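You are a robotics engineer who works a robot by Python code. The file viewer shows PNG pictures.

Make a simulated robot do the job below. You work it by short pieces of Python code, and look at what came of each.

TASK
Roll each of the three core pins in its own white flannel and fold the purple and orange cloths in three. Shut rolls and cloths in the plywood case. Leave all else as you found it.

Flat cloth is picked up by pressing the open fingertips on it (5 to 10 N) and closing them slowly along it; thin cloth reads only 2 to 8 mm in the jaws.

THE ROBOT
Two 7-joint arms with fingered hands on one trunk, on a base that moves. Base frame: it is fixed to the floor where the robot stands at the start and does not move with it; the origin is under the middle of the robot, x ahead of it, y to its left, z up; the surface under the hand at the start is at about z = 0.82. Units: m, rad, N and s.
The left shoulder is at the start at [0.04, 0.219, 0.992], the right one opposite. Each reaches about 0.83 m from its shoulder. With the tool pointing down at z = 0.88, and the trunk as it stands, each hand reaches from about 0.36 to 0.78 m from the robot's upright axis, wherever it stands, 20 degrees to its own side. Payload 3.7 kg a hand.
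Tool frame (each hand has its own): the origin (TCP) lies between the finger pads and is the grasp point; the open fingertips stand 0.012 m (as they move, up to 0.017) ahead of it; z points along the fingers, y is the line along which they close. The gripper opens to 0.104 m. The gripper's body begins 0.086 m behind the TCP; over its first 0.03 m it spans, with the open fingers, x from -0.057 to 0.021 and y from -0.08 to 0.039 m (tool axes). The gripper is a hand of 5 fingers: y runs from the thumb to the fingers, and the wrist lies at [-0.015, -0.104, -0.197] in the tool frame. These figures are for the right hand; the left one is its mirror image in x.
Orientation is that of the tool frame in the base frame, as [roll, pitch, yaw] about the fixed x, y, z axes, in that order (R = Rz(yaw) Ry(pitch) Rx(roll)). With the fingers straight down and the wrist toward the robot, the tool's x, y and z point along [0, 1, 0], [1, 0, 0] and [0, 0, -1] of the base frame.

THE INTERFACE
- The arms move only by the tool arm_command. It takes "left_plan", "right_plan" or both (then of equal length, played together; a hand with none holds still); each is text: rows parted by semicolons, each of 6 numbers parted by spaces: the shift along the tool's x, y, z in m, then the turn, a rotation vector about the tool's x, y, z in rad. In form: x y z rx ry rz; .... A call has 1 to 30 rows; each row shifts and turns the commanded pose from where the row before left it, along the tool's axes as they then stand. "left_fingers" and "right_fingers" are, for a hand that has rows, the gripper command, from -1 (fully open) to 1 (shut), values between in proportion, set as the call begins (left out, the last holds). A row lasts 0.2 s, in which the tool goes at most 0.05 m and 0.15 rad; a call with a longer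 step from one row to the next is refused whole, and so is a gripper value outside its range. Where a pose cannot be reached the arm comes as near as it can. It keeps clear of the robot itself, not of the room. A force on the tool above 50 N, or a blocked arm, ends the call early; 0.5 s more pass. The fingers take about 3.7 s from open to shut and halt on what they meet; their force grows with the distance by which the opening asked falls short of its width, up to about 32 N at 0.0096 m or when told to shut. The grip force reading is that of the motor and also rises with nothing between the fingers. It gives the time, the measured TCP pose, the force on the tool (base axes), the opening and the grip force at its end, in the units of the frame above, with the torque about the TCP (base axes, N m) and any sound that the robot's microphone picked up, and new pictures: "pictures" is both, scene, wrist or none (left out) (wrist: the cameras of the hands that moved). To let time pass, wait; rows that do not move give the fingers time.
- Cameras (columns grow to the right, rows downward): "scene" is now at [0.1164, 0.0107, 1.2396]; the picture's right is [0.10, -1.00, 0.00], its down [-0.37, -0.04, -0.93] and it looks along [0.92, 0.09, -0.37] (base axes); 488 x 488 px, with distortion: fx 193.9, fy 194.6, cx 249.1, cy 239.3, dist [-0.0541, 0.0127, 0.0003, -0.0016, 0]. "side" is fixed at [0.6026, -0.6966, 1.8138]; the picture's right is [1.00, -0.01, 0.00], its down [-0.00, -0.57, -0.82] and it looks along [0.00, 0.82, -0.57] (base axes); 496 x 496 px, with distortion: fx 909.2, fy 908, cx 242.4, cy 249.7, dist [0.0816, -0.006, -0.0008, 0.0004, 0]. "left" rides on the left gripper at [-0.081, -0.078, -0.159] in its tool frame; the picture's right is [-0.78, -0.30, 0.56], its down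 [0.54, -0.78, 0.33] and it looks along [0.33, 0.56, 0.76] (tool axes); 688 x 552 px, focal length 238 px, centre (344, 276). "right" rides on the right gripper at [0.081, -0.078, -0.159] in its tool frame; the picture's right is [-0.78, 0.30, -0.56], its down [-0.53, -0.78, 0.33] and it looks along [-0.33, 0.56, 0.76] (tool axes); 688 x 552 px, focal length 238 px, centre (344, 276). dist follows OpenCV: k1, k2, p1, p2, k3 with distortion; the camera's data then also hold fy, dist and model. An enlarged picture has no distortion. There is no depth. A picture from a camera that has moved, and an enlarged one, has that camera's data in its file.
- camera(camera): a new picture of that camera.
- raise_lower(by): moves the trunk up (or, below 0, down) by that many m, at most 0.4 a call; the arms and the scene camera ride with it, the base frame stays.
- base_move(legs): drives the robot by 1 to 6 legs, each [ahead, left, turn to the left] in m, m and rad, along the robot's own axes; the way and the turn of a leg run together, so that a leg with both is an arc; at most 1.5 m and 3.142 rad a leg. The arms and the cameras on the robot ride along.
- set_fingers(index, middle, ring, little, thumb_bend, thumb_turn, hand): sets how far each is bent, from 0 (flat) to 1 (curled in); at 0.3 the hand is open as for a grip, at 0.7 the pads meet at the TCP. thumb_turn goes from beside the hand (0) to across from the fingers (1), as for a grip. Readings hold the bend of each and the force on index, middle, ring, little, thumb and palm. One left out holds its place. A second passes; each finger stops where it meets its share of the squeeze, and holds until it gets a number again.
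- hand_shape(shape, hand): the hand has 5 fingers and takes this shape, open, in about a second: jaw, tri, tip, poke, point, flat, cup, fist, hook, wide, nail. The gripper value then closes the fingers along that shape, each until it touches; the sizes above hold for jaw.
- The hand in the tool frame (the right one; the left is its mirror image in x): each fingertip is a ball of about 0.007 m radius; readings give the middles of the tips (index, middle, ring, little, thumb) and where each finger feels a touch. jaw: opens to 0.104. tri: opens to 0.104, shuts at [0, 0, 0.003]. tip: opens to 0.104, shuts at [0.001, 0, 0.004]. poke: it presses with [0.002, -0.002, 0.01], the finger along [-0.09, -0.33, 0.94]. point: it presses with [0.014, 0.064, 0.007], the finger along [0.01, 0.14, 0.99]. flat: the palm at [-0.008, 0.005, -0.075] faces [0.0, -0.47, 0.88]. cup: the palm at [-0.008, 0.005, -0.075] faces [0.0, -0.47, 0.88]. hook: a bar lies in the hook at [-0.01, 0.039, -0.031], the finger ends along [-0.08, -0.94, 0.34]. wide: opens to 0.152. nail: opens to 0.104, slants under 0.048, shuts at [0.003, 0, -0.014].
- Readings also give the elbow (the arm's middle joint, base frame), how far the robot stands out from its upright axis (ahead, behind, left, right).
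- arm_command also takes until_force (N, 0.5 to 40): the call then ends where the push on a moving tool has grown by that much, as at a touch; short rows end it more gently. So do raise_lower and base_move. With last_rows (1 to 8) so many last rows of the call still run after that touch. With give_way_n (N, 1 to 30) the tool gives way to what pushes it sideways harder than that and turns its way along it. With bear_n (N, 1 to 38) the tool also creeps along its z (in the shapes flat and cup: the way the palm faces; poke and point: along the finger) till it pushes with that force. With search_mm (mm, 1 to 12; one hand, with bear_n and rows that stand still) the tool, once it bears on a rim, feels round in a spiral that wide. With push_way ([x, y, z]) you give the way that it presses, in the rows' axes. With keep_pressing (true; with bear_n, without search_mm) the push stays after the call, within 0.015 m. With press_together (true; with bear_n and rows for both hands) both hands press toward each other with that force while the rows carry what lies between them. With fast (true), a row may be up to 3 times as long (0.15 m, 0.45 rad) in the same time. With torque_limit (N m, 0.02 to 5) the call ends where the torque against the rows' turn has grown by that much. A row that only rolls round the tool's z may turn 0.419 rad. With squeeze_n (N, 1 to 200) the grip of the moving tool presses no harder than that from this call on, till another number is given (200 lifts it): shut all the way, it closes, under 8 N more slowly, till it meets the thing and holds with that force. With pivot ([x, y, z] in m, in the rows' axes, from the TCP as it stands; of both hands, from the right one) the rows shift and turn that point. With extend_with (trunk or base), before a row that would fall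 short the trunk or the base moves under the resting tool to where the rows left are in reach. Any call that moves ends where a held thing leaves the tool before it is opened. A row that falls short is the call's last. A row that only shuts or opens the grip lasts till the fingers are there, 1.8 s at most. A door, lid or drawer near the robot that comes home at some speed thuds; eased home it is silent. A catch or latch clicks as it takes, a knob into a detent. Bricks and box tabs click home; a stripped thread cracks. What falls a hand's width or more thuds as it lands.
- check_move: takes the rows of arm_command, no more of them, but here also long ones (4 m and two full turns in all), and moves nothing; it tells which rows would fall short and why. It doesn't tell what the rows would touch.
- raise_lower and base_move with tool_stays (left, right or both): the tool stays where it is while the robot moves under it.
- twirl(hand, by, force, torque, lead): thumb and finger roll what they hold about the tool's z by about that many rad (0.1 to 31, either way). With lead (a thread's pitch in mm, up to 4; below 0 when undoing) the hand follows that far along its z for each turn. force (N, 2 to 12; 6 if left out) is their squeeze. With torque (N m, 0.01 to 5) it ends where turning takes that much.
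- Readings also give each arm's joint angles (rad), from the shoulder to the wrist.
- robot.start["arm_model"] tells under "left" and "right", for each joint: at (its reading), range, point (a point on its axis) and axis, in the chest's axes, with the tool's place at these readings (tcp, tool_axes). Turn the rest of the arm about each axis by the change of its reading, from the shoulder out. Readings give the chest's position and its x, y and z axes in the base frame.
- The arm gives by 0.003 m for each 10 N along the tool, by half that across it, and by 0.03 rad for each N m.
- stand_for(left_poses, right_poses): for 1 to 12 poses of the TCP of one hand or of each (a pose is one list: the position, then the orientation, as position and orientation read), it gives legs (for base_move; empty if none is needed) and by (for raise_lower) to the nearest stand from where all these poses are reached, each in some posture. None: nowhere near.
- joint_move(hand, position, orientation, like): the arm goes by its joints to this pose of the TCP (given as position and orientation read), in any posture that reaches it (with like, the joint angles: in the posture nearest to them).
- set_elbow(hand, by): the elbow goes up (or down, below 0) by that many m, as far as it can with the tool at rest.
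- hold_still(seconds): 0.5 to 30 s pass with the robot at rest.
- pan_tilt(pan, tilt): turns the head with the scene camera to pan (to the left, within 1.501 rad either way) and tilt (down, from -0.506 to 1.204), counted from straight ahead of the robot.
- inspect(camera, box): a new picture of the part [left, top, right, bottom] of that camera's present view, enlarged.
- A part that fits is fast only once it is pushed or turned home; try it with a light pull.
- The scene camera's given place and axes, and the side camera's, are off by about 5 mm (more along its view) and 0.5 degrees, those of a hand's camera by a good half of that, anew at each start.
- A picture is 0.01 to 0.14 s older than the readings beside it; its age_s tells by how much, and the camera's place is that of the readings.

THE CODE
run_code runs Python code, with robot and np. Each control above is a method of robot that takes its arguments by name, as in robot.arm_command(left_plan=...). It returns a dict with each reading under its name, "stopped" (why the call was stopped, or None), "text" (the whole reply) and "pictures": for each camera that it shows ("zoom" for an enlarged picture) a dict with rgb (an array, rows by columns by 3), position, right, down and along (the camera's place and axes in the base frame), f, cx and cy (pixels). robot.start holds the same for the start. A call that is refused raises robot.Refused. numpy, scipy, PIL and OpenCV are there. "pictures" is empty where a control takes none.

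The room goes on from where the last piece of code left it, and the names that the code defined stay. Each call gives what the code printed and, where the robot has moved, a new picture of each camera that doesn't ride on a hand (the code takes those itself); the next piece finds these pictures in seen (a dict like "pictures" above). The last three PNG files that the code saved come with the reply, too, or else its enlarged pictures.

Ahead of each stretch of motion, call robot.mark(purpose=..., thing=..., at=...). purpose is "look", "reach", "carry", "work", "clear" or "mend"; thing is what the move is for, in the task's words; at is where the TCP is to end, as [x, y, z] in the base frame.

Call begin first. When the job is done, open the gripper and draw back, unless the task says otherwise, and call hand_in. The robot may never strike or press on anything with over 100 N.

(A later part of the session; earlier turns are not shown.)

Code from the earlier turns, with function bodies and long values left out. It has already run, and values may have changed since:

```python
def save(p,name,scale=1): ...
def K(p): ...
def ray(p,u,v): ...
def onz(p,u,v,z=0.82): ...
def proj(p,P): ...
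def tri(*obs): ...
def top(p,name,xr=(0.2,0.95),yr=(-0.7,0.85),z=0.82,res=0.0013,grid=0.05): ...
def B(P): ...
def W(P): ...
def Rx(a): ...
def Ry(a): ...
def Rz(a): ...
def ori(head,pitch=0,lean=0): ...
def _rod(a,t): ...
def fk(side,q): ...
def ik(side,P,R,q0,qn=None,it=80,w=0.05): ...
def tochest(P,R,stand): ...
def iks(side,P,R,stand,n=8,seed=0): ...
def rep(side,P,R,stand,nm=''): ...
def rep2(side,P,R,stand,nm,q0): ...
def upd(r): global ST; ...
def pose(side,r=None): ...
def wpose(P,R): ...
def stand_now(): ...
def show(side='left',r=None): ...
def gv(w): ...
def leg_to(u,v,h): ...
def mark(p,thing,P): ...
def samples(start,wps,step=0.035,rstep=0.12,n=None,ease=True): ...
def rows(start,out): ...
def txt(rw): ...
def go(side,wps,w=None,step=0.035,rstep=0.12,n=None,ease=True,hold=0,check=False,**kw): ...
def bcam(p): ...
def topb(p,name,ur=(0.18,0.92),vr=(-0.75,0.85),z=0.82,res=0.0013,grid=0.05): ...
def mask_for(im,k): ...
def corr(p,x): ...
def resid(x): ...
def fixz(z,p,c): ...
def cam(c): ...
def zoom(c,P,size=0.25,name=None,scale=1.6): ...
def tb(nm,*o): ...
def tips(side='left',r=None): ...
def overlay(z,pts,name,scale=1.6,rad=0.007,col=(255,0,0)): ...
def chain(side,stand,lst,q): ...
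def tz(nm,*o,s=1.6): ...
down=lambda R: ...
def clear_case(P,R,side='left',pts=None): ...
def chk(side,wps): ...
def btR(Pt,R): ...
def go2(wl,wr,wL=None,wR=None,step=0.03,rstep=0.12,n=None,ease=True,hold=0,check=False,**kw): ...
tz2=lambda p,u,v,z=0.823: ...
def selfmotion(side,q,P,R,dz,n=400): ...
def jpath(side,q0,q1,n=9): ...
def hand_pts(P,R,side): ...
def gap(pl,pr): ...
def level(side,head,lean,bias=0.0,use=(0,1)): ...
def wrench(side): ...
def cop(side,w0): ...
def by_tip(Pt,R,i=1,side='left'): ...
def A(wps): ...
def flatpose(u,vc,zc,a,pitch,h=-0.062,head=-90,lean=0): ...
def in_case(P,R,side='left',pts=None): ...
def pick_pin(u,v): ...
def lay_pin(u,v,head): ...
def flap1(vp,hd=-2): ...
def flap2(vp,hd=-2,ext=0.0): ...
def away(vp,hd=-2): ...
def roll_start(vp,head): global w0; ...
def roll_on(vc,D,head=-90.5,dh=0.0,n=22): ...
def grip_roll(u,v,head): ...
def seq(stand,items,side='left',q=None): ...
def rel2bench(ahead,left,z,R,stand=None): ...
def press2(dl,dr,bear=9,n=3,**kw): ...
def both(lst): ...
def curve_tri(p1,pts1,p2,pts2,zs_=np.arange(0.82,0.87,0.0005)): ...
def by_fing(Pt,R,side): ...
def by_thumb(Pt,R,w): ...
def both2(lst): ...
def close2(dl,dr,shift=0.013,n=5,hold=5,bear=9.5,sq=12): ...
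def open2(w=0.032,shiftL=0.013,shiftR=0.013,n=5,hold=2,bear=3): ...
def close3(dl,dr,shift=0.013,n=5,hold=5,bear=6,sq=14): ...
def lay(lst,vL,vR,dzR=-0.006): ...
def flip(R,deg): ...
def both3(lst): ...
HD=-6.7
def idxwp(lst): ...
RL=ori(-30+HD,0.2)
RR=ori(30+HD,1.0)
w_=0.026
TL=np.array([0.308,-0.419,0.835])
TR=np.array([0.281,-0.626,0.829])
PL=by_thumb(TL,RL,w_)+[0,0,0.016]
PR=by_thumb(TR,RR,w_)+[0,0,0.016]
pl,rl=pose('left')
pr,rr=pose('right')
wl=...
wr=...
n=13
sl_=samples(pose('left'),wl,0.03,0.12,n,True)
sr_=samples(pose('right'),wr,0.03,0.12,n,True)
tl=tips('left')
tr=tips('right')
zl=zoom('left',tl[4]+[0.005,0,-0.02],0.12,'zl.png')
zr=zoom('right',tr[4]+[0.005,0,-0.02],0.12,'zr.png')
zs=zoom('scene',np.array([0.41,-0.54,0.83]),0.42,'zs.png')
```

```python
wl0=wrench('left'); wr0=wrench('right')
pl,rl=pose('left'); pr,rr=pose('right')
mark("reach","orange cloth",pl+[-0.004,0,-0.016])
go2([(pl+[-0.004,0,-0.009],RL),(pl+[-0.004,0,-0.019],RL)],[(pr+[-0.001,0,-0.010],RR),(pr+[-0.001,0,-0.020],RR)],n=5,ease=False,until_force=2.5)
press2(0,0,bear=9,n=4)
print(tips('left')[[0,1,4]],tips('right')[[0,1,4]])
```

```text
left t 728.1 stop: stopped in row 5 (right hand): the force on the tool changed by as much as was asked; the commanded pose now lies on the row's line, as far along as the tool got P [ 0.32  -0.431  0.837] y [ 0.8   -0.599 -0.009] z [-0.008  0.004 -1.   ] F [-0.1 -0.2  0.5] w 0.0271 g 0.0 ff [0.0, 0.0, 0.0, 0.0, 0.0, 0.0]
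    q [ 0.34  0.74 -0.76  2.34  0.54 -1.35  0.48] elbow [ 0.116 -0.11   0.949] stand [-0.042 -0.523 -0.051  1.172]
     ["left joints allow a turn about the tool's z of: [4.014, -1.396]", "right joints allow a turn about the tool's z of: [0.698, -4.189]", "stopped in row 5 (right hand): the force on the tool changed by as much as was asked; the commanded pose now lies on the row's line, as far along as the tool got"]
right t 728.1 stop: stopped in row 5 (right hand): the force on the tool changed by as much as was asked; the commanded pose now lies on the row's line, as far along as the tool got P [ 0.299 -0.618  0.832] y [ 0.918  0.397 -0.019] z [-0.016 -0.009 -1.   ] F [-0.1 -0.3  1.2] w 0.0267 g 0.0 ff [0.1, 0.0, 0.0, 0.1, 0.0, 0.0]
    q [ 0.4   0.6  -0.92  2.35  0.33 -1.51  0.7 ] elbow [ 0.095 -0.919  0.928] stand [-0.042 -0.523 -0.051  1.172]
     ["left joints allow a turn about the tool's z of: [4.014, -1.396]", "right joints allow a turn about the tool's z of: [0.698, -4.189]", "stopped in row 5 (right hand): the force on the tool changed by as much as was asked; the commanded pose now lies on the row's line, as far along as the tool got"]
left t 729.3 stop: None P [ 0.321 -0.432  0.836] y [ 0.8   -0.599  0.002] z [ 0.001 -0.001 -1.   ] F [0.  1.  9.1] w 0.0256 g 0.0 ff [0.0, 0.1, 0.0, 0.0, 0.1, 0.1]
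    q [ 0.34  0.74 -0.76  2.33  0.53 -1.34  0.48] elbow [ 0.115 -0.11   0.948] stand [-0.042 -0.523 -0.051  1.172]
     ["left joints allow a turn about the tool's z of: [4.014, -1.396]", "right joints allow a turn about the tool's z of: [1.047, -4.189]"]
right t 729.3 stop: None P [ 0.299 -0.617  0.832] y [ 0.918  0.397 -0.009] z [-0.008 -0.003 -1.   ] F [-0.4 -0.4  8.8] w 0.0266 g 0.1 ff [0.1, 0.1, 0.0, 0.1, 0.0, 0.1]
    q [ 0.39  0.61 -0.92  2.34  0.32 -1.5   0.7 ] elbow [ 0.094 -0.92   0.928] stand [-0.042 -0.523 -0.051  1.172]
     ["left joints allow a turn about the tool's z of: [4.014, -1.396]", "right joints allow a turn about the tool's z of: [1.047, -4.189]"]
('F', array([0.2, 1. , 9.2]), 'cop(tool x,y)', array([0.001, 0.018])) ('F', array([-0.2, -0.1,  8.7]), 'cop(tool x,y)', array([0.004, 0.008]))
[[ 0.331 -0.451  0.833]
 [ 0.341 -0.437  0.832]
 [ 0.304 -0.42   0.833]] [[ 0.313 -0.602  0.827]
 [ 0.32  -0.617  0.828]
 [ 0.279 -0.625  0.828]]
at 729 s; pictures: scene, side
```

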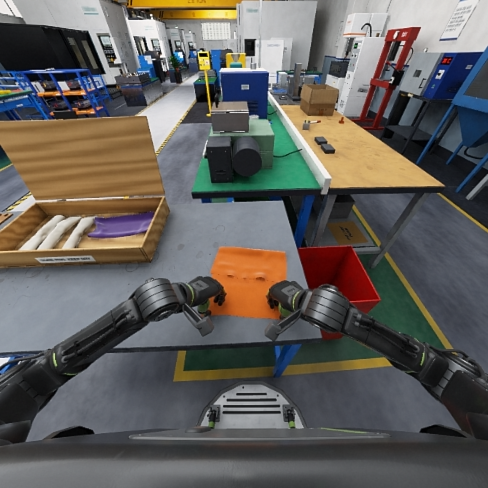

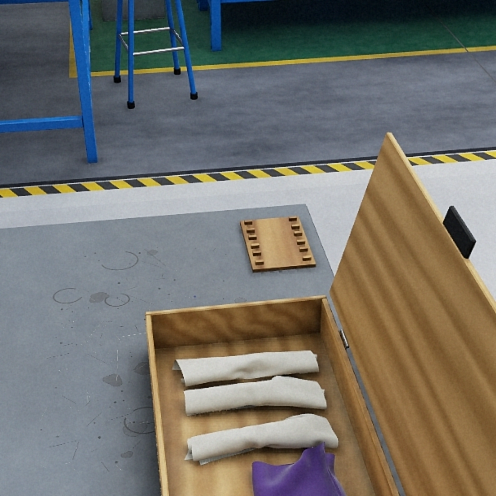

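```python
press2(-1.0,-0.5,bear=9,n=2)
```

```text
left t 730.4 stop: None P [ 0.32  -0.432  0.837] y [ 0.8   -0.599  0.012] z [ 0.009 -0.007 -1.   ] F [-0.9  0.1  9.4] w 0.0252 g 0.0 ff [0.0, 0.0, 0.1, 0.0, 0.1, 0.0]
    q [ 0.33  0.75 -0.75  2.34  0.52 -1.32  0.48] elbow [ 0.113 -0.108  0.949] stand [-0.042 -0.523 -0.051  1.172]
     ["left joints allow a turn about the tool's z of: [4.014, -1.396]", "right joints allow a turn about the tool's z of: [1.222, -4.189]"]
right t 730.4 stop: None P [ 0.299 -0.617  0.832] y [ 0.92   0.392 -0.002] z [-0.002  0.001 -1.   ] F [-0.4  0.4  9.6] w 0.026 g 0.0 ff [0.1, 0.0, 0.0, 0.0, 0.0, 0.0]
    q [ 0.39  0.61 -0.92  2.35  0.31 -1.49  0.7 ] elbow [ 0.093 -0.921  0.927] stand [-0.042 -0.523 -0.051  1.172]
     ["left joints allow a turn about the tool's z of: [4.014, -1.396]", "right joints allow a turn about the tool's z of: [1.222, -4.189]"]
('F', array([-0.7,  0.1,  9.5]), 'cop(tool x,y)', array([ 0.004, -0.017])) ('F', array([-0.2,  0.6,  9.5]), 'cop(tool x,y)', array([-0.005, -0.01 ]))
at 730 s; pictures: scene, side
```

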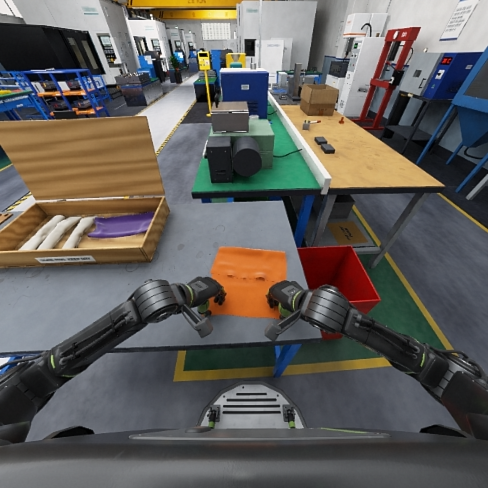

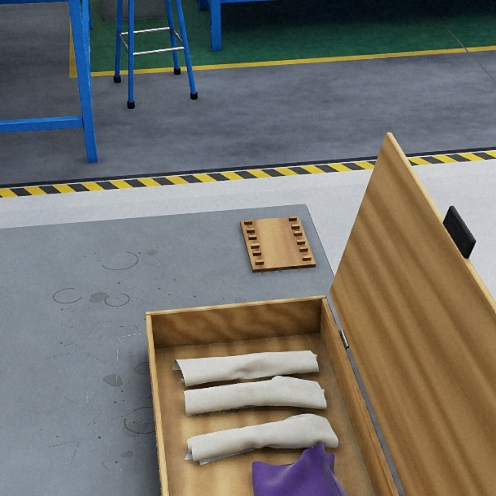

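```python
mark("work","orange cloth",pose('left')[0])
press2(0.5,0.25,bear=9.5,n=8,left_fingers=1,right_fingers=1,squeeze_n=10)
tl=tips('left');tr=tips('right')
zl=zoom('left',pose('left')[0],0.12,'zl.png'); zr=zoom('right',pose('right')[0],0.12,'zr.png'); zs=zoom('scene',np.array([0.41,-0.54,0.83]),0.42,'zs.png')
```

```text
left t 732.7 stop: None P [ 0.32  -0.433  0.836] y [ 0.8   -0.599  0.013] z [ 0.007 -0.012 -1.   ] F [ 0.2 -0.7  7.6] w 0.0 g 10.2 ff [0.0, 0.0, 0.0, 0.0, 0.1, 0.1]
    q [ 0.33  0.75 -0.75  2.34  0.52 -1.32  0.48] elbow [ 0.112 -0.107  0.949] stand [-0.042 -0.523 -0.051  1.172]
     ["left joints allow a turn about the tool's z of: [4.014, -1.396]", "right joints allow a turn about the tool's z of: [1.047, -4.189]"]
right t 732.7 stop: None P [ 0.3   -0.617  0.832] y [ 0.92   0.392 -0.006] z [-0.006  0.001 -1.   ] F [0.4 0.5 9.4] w 0.0 g 10.7 ff [0.0, 0.0, 0.1, 0.0, 0.1, 0.0]
    q [ 0.39  0.6  -0.92  2.34  0.31 -1.5   0.7 ] elbow [ 0.094 -0.92   0.927] stand [-0.042 -0.523 -0.051  1.172]
     ["left joints allow a turn about the tool's z of: [4.014, -1.396]", "right joints allow a turn about the tool's z of: [1.047, -4.189]"]
('F', array([ 0.4, -0.8,  7.7]), 'cop(tool x,y)', array([-0.006,  0.011])) ('F', array([0.5, 0.7, 9.3]), 'cop(tool x,y)', array([-0.006, -0.007]))
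at 733 s; pictures: scene, side, zl.png, zr.png, zs.png
```

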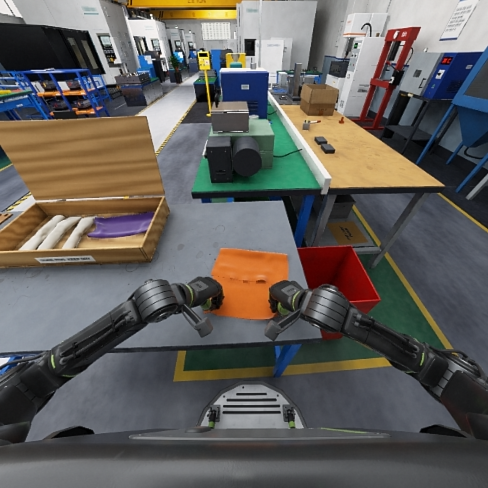

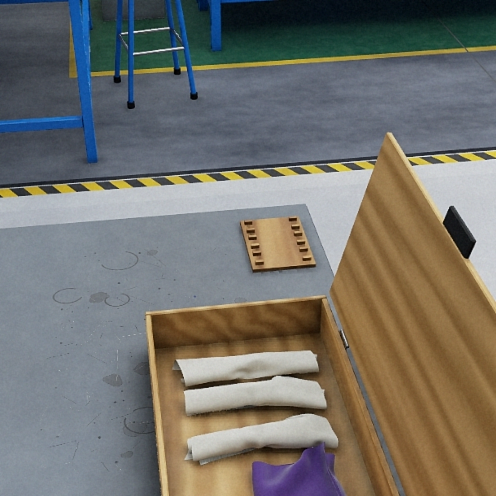

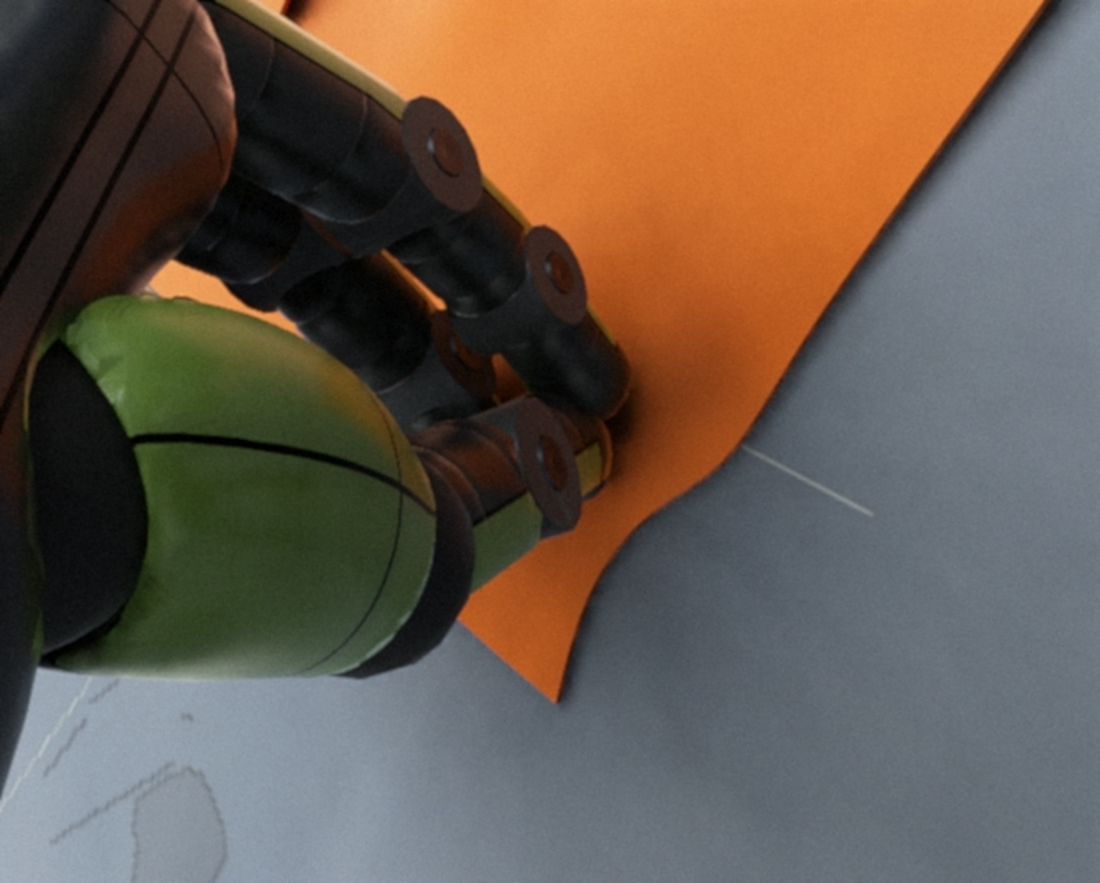

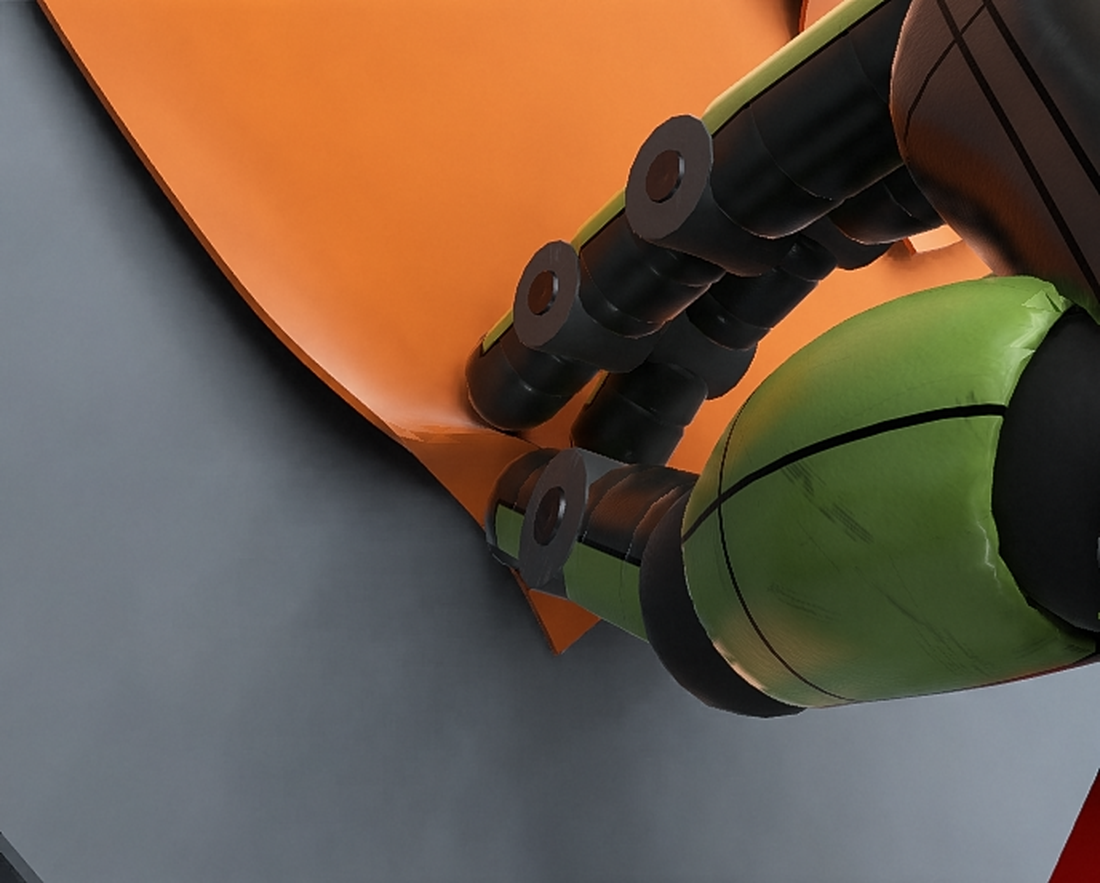

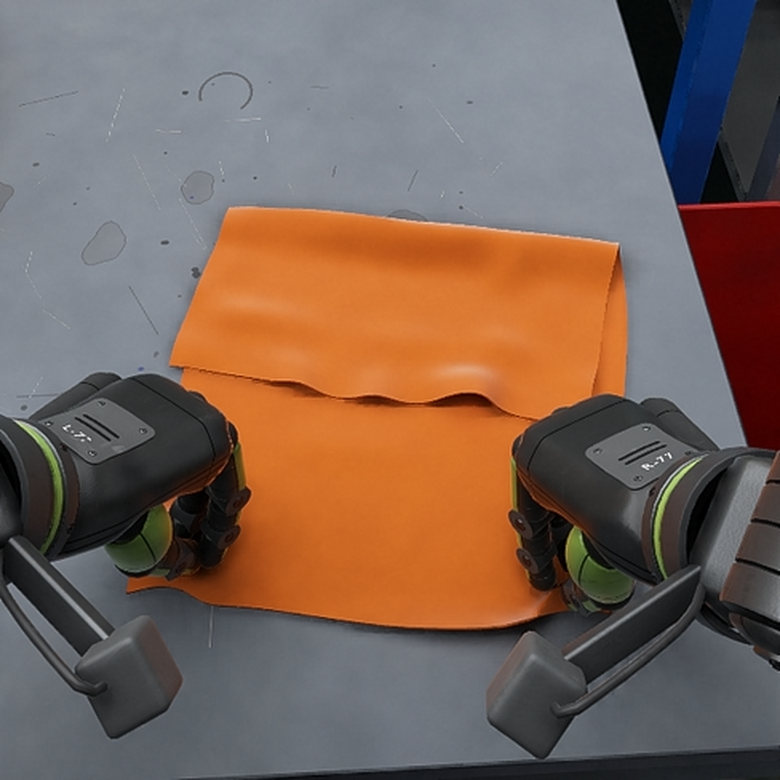

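```python
print([B(onz(zs,x/1.6,y/1.6,0.825)).round(3) for x,y in [(170,366),(290,382),(530,420)]],[B(onz(zs,x/1.6,y/1.6,0.832)).round(3) for x,y in [(229,208),(420,222),(618,243)]])
PL0,RL0=pose('left');PR0,RR0=pose('right')
wl,wr=both3([(0.001,0.001,0.015,0,0),(0.007,0.007,0.035,2,0.002)])
mark("work","orange cloth",wl[-1][0])
go2(wl,wr,n=4)
zl=zoom('left',pose('left')[0],0.16,'zl.png'); zr=zoom('right',pose('right')[0],0.16,'zr.png'); zs=zoom('scene',np.array([0.41,-0.54,0.83]),0.42,'zs.png')
```

```text
[array([ 0.435, -0.415,  0.825]), array([ 0.421, -0.483,  0.825]), array([ 0.39 , -0.614,  0.825])] [array([ 0.547, -0.443,  0.832]), array([ 0.529, -0.563,  0.832]), array([ 0.505, -0.683,  0.832])]
left t 734.2 stop: None P [ 0.328 -0.43   0.865] y [ 0.8   -0.599 -0.03 ] z [-0.036  0.001 -0.999] F [-0.4 -0.2 -0.3] w 0.0 g 2.8 ff [0.0, 0.0, 0.1, 0.0, 0.0, 0.0]
    q [ 0.43  0.73 -0.72  2.35  0.66 -1.44  0.48] elbow [ 0.136 -0.113  0.956] stand [-0.042 -0.523 -0.051  1.172]
     ["left joints allow a turn about the tool's z of: [3.84, -0.698]", "right joints allow a turn about the tool's z of: [0.524, -4.189]"]
right t 734.2 stop: None P [ 0.306 -0.62   0.862] y [ 0.919  0.392 -0.044] z [-0.047 -0.001 -0.999] F [-0.2 -0.4  0.2] w 0.0 g 9.9 ff [0.1, 0.0, 0.0, 0.0, 0.1, 0.0]
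    q [ 0.47  0.58 -0.86  2.36  0.45 -1.61  0.7 ] elbow [ 0.116 -0.915  0.935] stand [-0.042 -0.523 -0.051  1.172]
     ["left joints allow a turn about the tool's z of: [3.84, -0.698]", "right joints allow a turn about the tool's z of: [0.524, -4.189]"]
at 734 s; pictures: scene, side, zl.png, zr.png, zs.png
```

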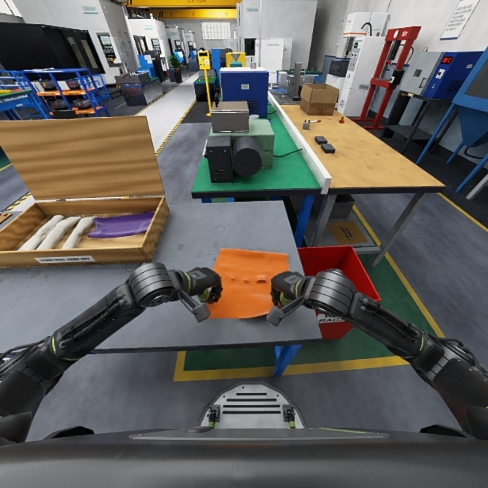

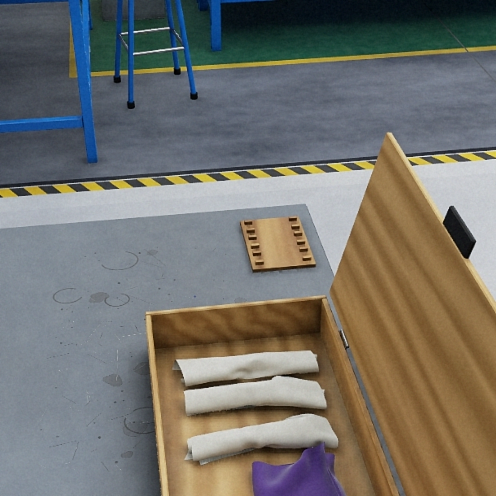

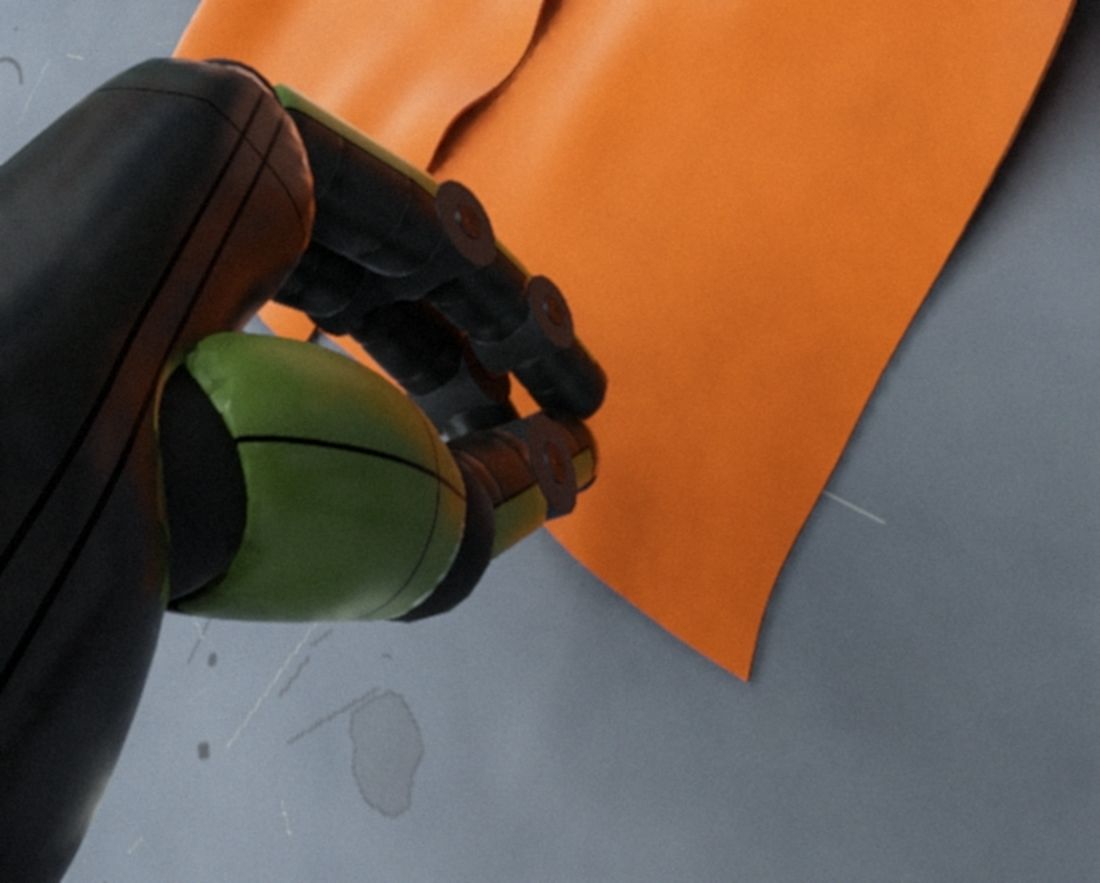

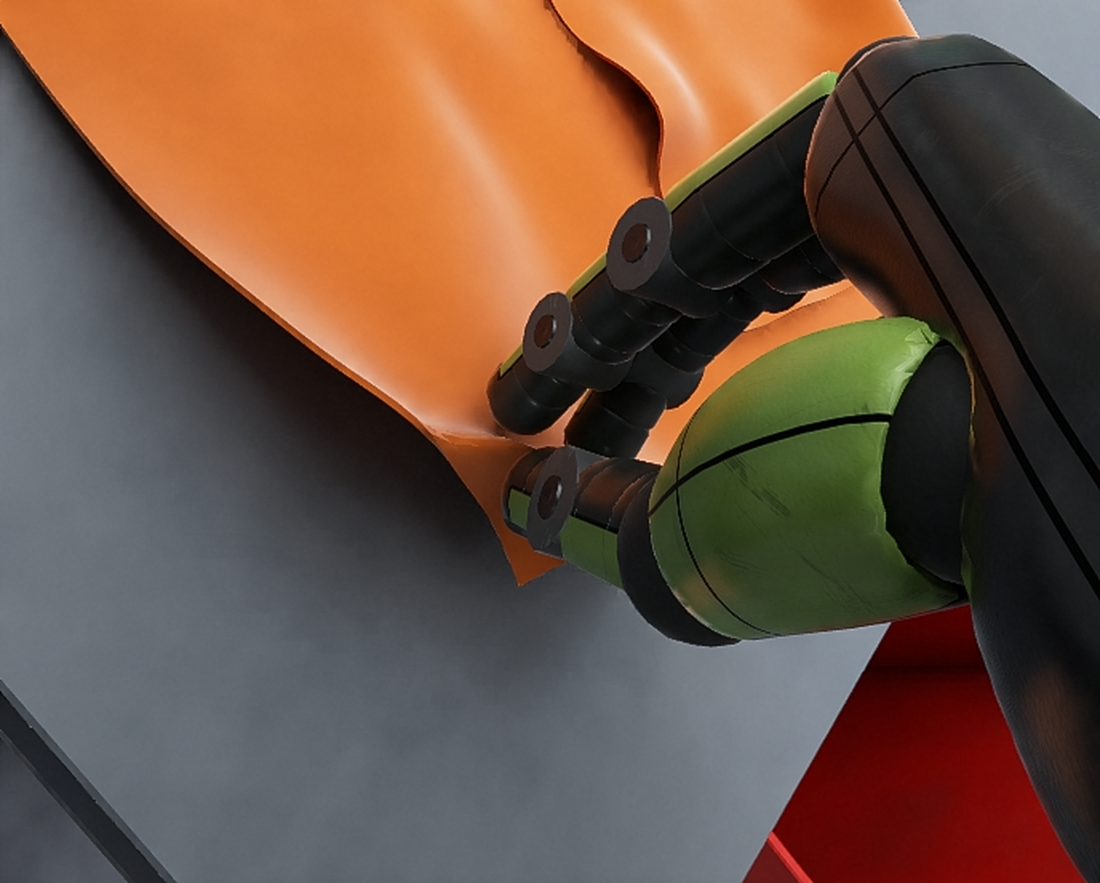

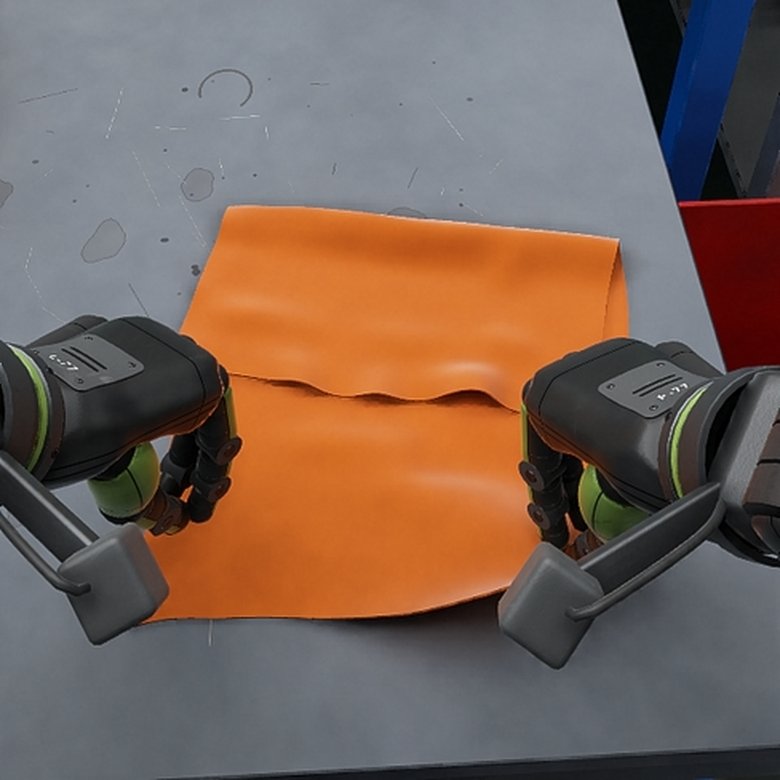

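```python
EL=[B(onz(zl,x/1.6,y/1.6,0.829)).round(4) for x,y in [(748,681),(770,597),(822,492),(890,355),(547,528),(650,620)]];print(EL)
```

```text
[array([ 0.289, -0.407,  0.829]), array([ 0.292, -0.422,  0.829]), array([ 0.292, -0.445,  0.829]), array([ 0.292, -0.473,  0.829]), array([ 0.342, -0.41 ,  0.829]), array([ 0.312, -0.406,  0.829])]
at 734 s; pictures: none, as the robot has not moved
```

```python
w_=0.032; RL=ori(-30+HD,-0.2)
PL=by_thumb(np.array([0.298,-0.431,0.833]),RL,w_); print(PL)
mark("mend","orange cloth",PL)
go('left',[(PL+[0,0,0.02],RL),(PL+[0,0,0.010],RL)],w=w_,n=5)
wl0=wrench('left')
go('left',[(PL+[0,0,-0.004],RL)],n=4,ease=False,until_force=2.5)
upd(robot.arm_command(left_plan=';'.join(['0 0 0 0 0 0']*4),bear_n=9.5)); show('left'); print(cop('left',wl0),tips('left')[[0,1,4]])
zl=zoom('left',pose('left')[0],0.12,'zl.png')
```

```text
[ 0.317 -0.445  0.837]
left t 735.7 stop: None P [ 0.318 -0.446  0.847] y [ 0.8   -0.599  0.002] z [ 0.    -0.003 -1.   ] F [-0.3 -0.2 -0.2] w 0.0325 g 0.2 ff [0.0, 0.0, 0.0, 0.0, 0.1, 0.0]
    q [ 0.37  0.7  -0.78  2.36  0.51 -1.4   0.51] elbow [ 0.125 -0.121  0.943] stand [-0.042 -0.523 -0.051  1.172]
     ["left joints allow a turn about the tool's z of: [4.014, -0.873]"]
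left t 737.2 stop: stopped in row 4 (left hand): the force on the tool changed by as much as was asked; the commanded pose now lies on the row's line, as far along as the tool got P [ 0.317 -0.445  0.837] y [ 0.806 -0.592  0.009] z [ 0.008 -0.003 -1.   ] F [-0.3  0.   0.5] w 0.0327 g 0.1 ff [0.0, 0.1, 0.0, 0.1, 0.0, 0.0]
    q [ 0.34  0.7  -0.79  2.35  0.47 -1.37  0.51] elbow [ 0.118 -0.12   0.94 ] stand [-0.042 -0.523 -0.051  1.172]
     ["left joints allow a turn about the tool's z of: [4.014, -1.396]", "stopped in row 4 (left hand): the force on the tool changed by as much as was asked; the commanded pose now lies on the row's line, as far along as the tool got"]
left t 738.1 stop: None P [ 0.317 -0.446  0.837] y [ 0.806 -0.592  0.009] z [ 0.009 -0.002 -1.   ] F [-1.5  0.3 11.6] w 0.0306 g 0.1 ff [0.1, 0.0, 0.1, 0.0, 0.2, 0.0]
    q [ 0.34  0.7  -0.79  2.34  0.47 -1.37  0.51] elbow [ 0.119 -0.122  0.94 ] stand [-0.042 -0.523 -0.051  1.172]
     ["left joints allow a turn about the tool's z of: [4.014, -1.396]"]
('F', array([-1.1,  0.5, 11.8]), 'cop(tool x,y)', array([ 0.003, -0.025])) [[ 0.331 -0.467  0.833]
 [ 0.341 -0.452  0.833]
 [ 0.298 -0.432  0.833]]
at 738 s; pictures: scene, side, zl.png
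```

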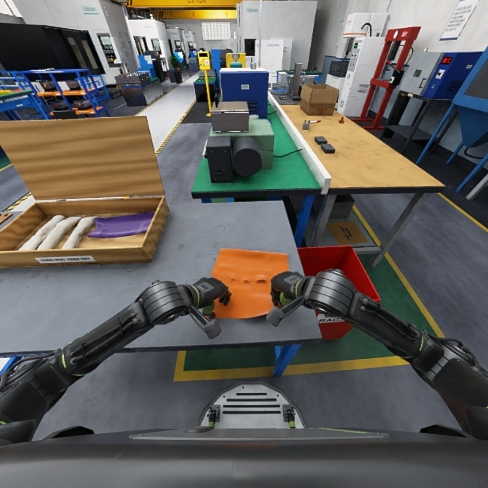

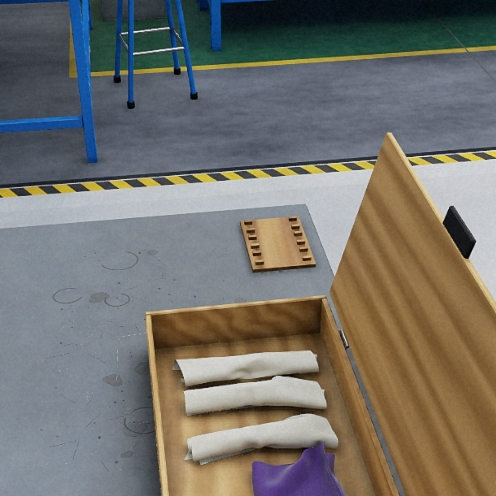

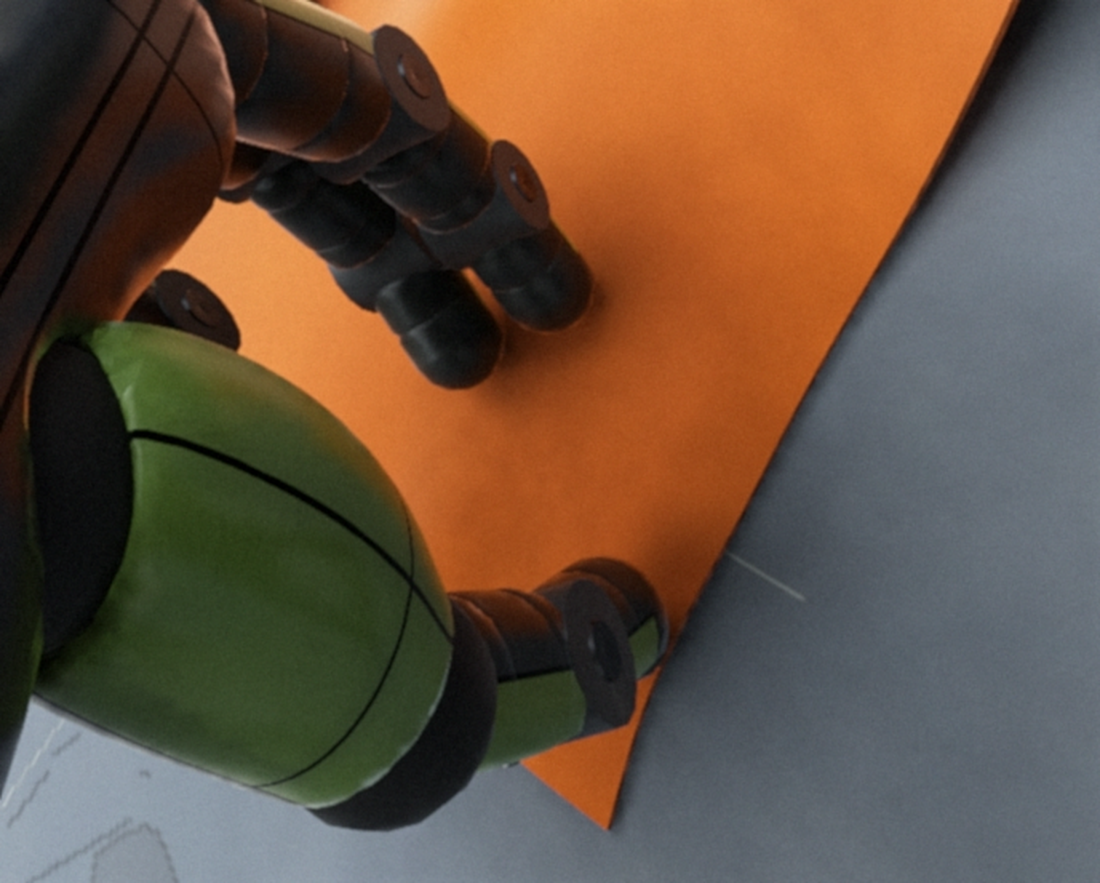

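```python
upd(robot.arm_command(left_plan='0 0 0 %.5f 0 0;0 0 0 0 0 0;0 0 0 0 0 0'%np.radians(0.7),bear_n=9.5)); show('left'); print(cop('left',wl0),tips('left')[[0,1,4]])
```

```text
left t 739.0 stop: None P [ 0.318 -0.446  0.836] y [ 0.806 -0.592  0.002] z [ 0.002  0.001 -1.   ] F [-0.8  0.6  8.7] w 0.0327 g 0.1 ff [0.0, 0.1, 0.0, 0.0, 0.0, 0.1]
    q [ 0.35  0.7  -0.79  2.34  0.48 -1.38  0.5 ] elbow [ 0.12  -0.123  0.94 ] stand [-0.042 -0.523 -0.051  1.171]
     ["left joints allow a turn about the tool's z of: [4.014, -1.396]"]
('F', array([-0.5,  0.8,  8.9]), 'cop(tool x,y)', array([-0.005,  0.014])) [[ 0.33  -0.467  0.832]
 [ 0.341 -0.453  0.832]
 [ 0.298 -0.432  0.833]]
at 739 s; pictures: scene, side
```

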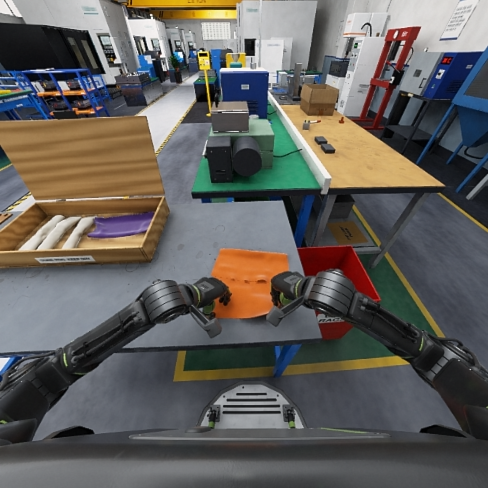

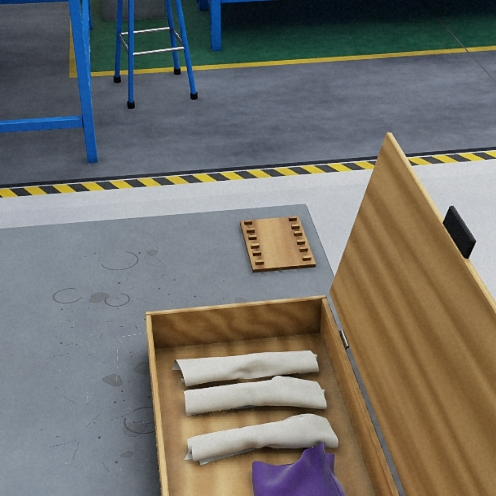

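```python
upd(robot.arm_command(left_plan='0 0 0 %.5f 0 0;'%np.radians(-0.3)+';'.join(['0 0 0 0 0 0']*9),bear_n=10,left_fingers=1,squeeze_n=10)); show('left'); print(cop('left',wl0),tips('left')[[0,1,4]])
zl=zoom('left',pose('left')[0],0.12,'zl.png'); zr=zoom('right',pose('left')[0],0.14,'zr.png'); zs=zoom('scene',np.array([0.41,-0.54,0.83]),0.42,'zs.png')
```

```text
left t 741.5 stop: None P [ 0.317 -0.446  0.836] y [ 0.806 -0.592  0.   ] z [ 0.002  0.001 -1.   ] F [-1.4  0.8  8.8] w 0.0 g 9.7 ff [0.0, 0.0, 0.0, 0.0, 0.0, 0.0]
    q [ 0.35  0.7  -0.79  2.34  0.48 -1.38  0.5 ] elbow [ 0.12  -0.122  0.94 ] stand [-0.042 -0.523 -0.051  1.171]
     ["left joints allow a turn about the tool's z of: [4.014, -1.396]"]
('F', array([-1.1,  1. ,  9. ]), 'cop(tool x,y)', array([ 0.002, -0.006])) [[ 0.312 -0.452  0.832]
 [ 0.324 -0.44   0.833]
 [ 0.31  -0.441  0.833]]
at 741 s; pictures: scene, side, zl.png, zr.png, zs.png
```

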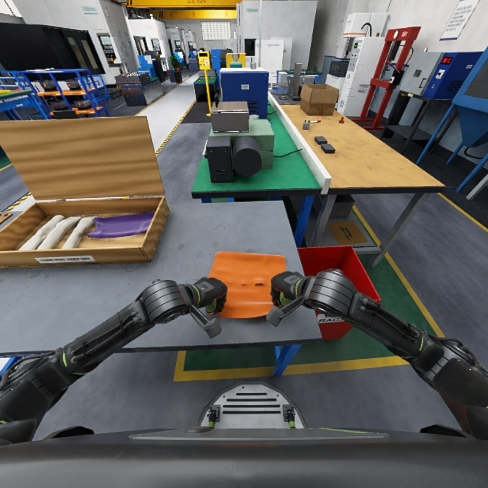

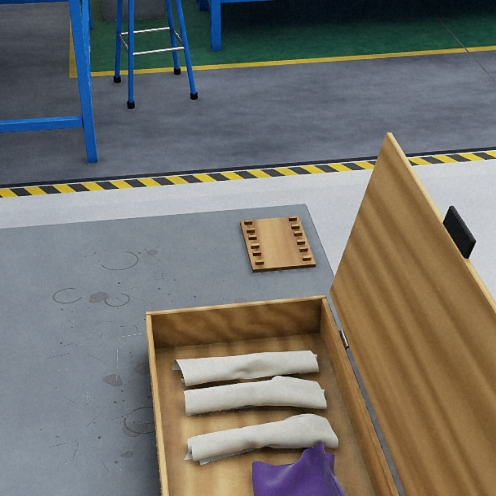

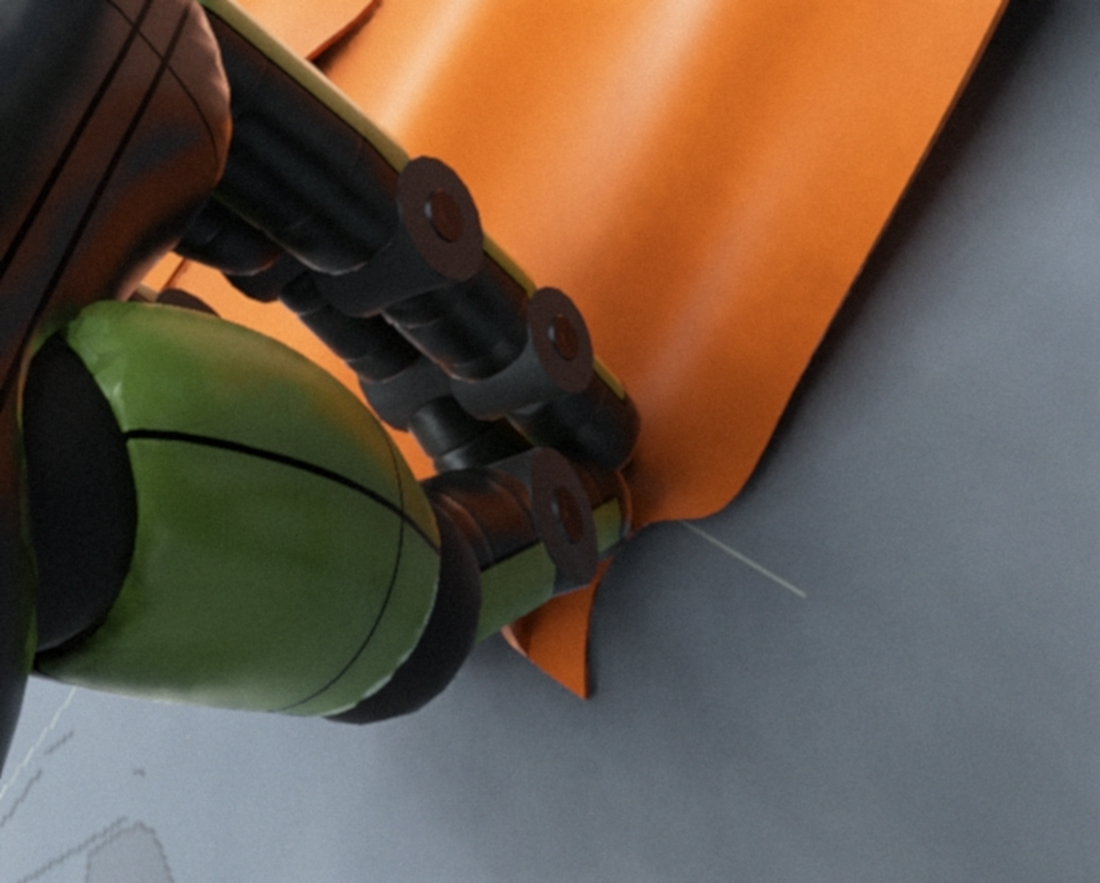

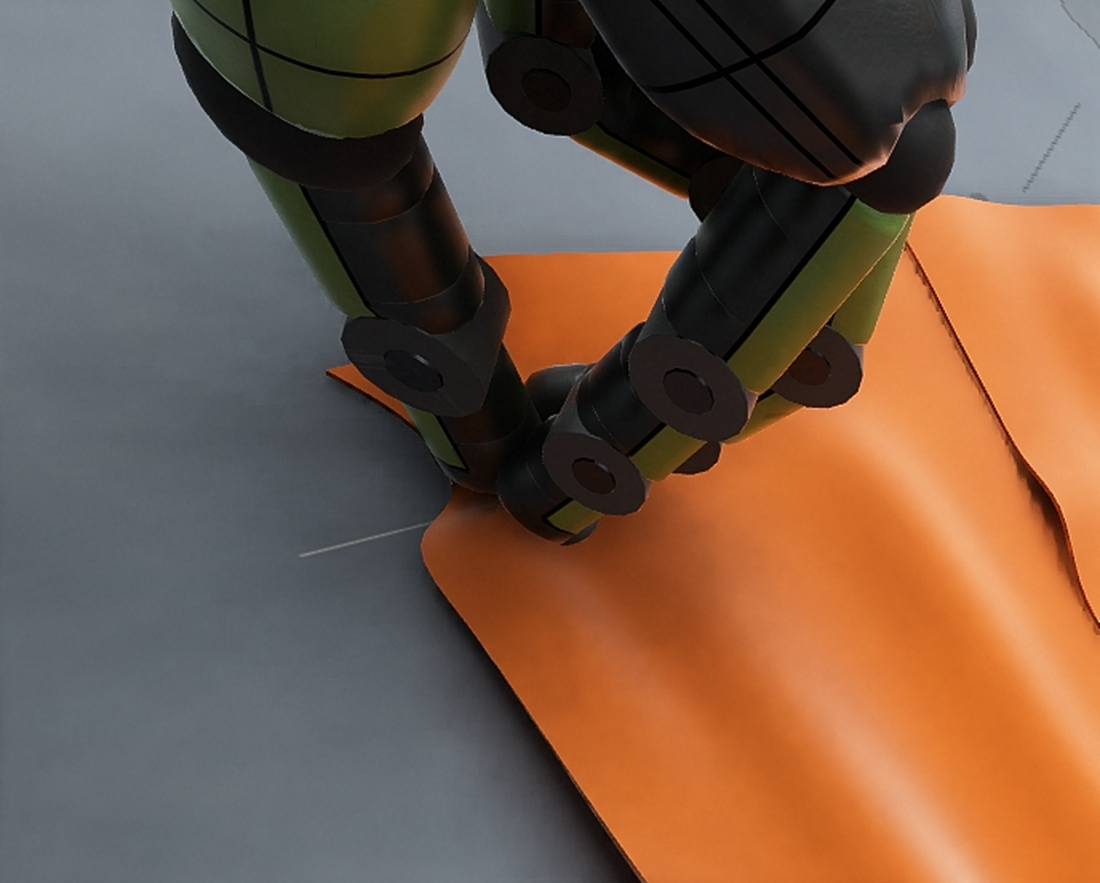

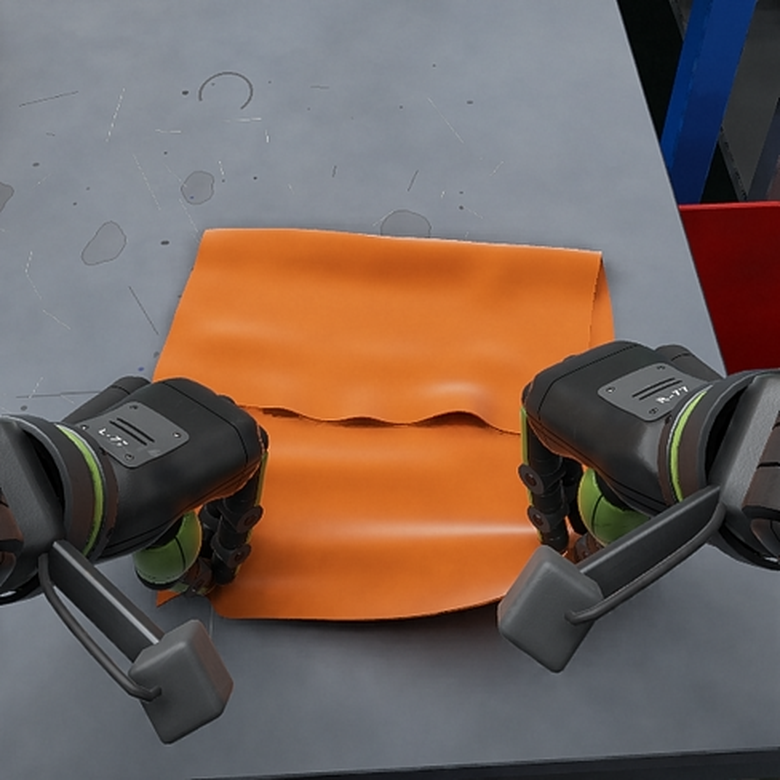

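```python
PL0,RL0=pose('left')
wl,_=both3([(0.001,0.001,0.015,0,0),(0.007,0.007,0.035,2,0.003)])
mark("work","orange cloth",wl[-1][0])
go('left',wl,n=4)
zl=zoom('left',pose('left')[0],0.16,'zl.png'); zs=zoom('scene',np.array([0.41,-0.54,0.83]),0.42,'zs.png')
```

```text
left t 742.8 stop: None P [ 0.324 -0.444  0.867] y [ 0.804 -0.593 -0.032] z [-0.037  0.003 -0.999] F [-0.3 -0.3 -0.5] w 0.0 g 10.4 ff [0.0, 0.0, 0.0, 0.1, 0.0, 0.0]
    q [ 0.44  0.68 -0.74  2.35  0.61 -1.49  0.51] elbow [ 0.143 -0.127  0.948] stand [-0.042 -0.523 -0.051  1.172]
     ["left joints allow a turn about the tool's z of: [4.014, -0.698]"]
at 745 s; pictures: scene, side, zl.png, zs.png
```

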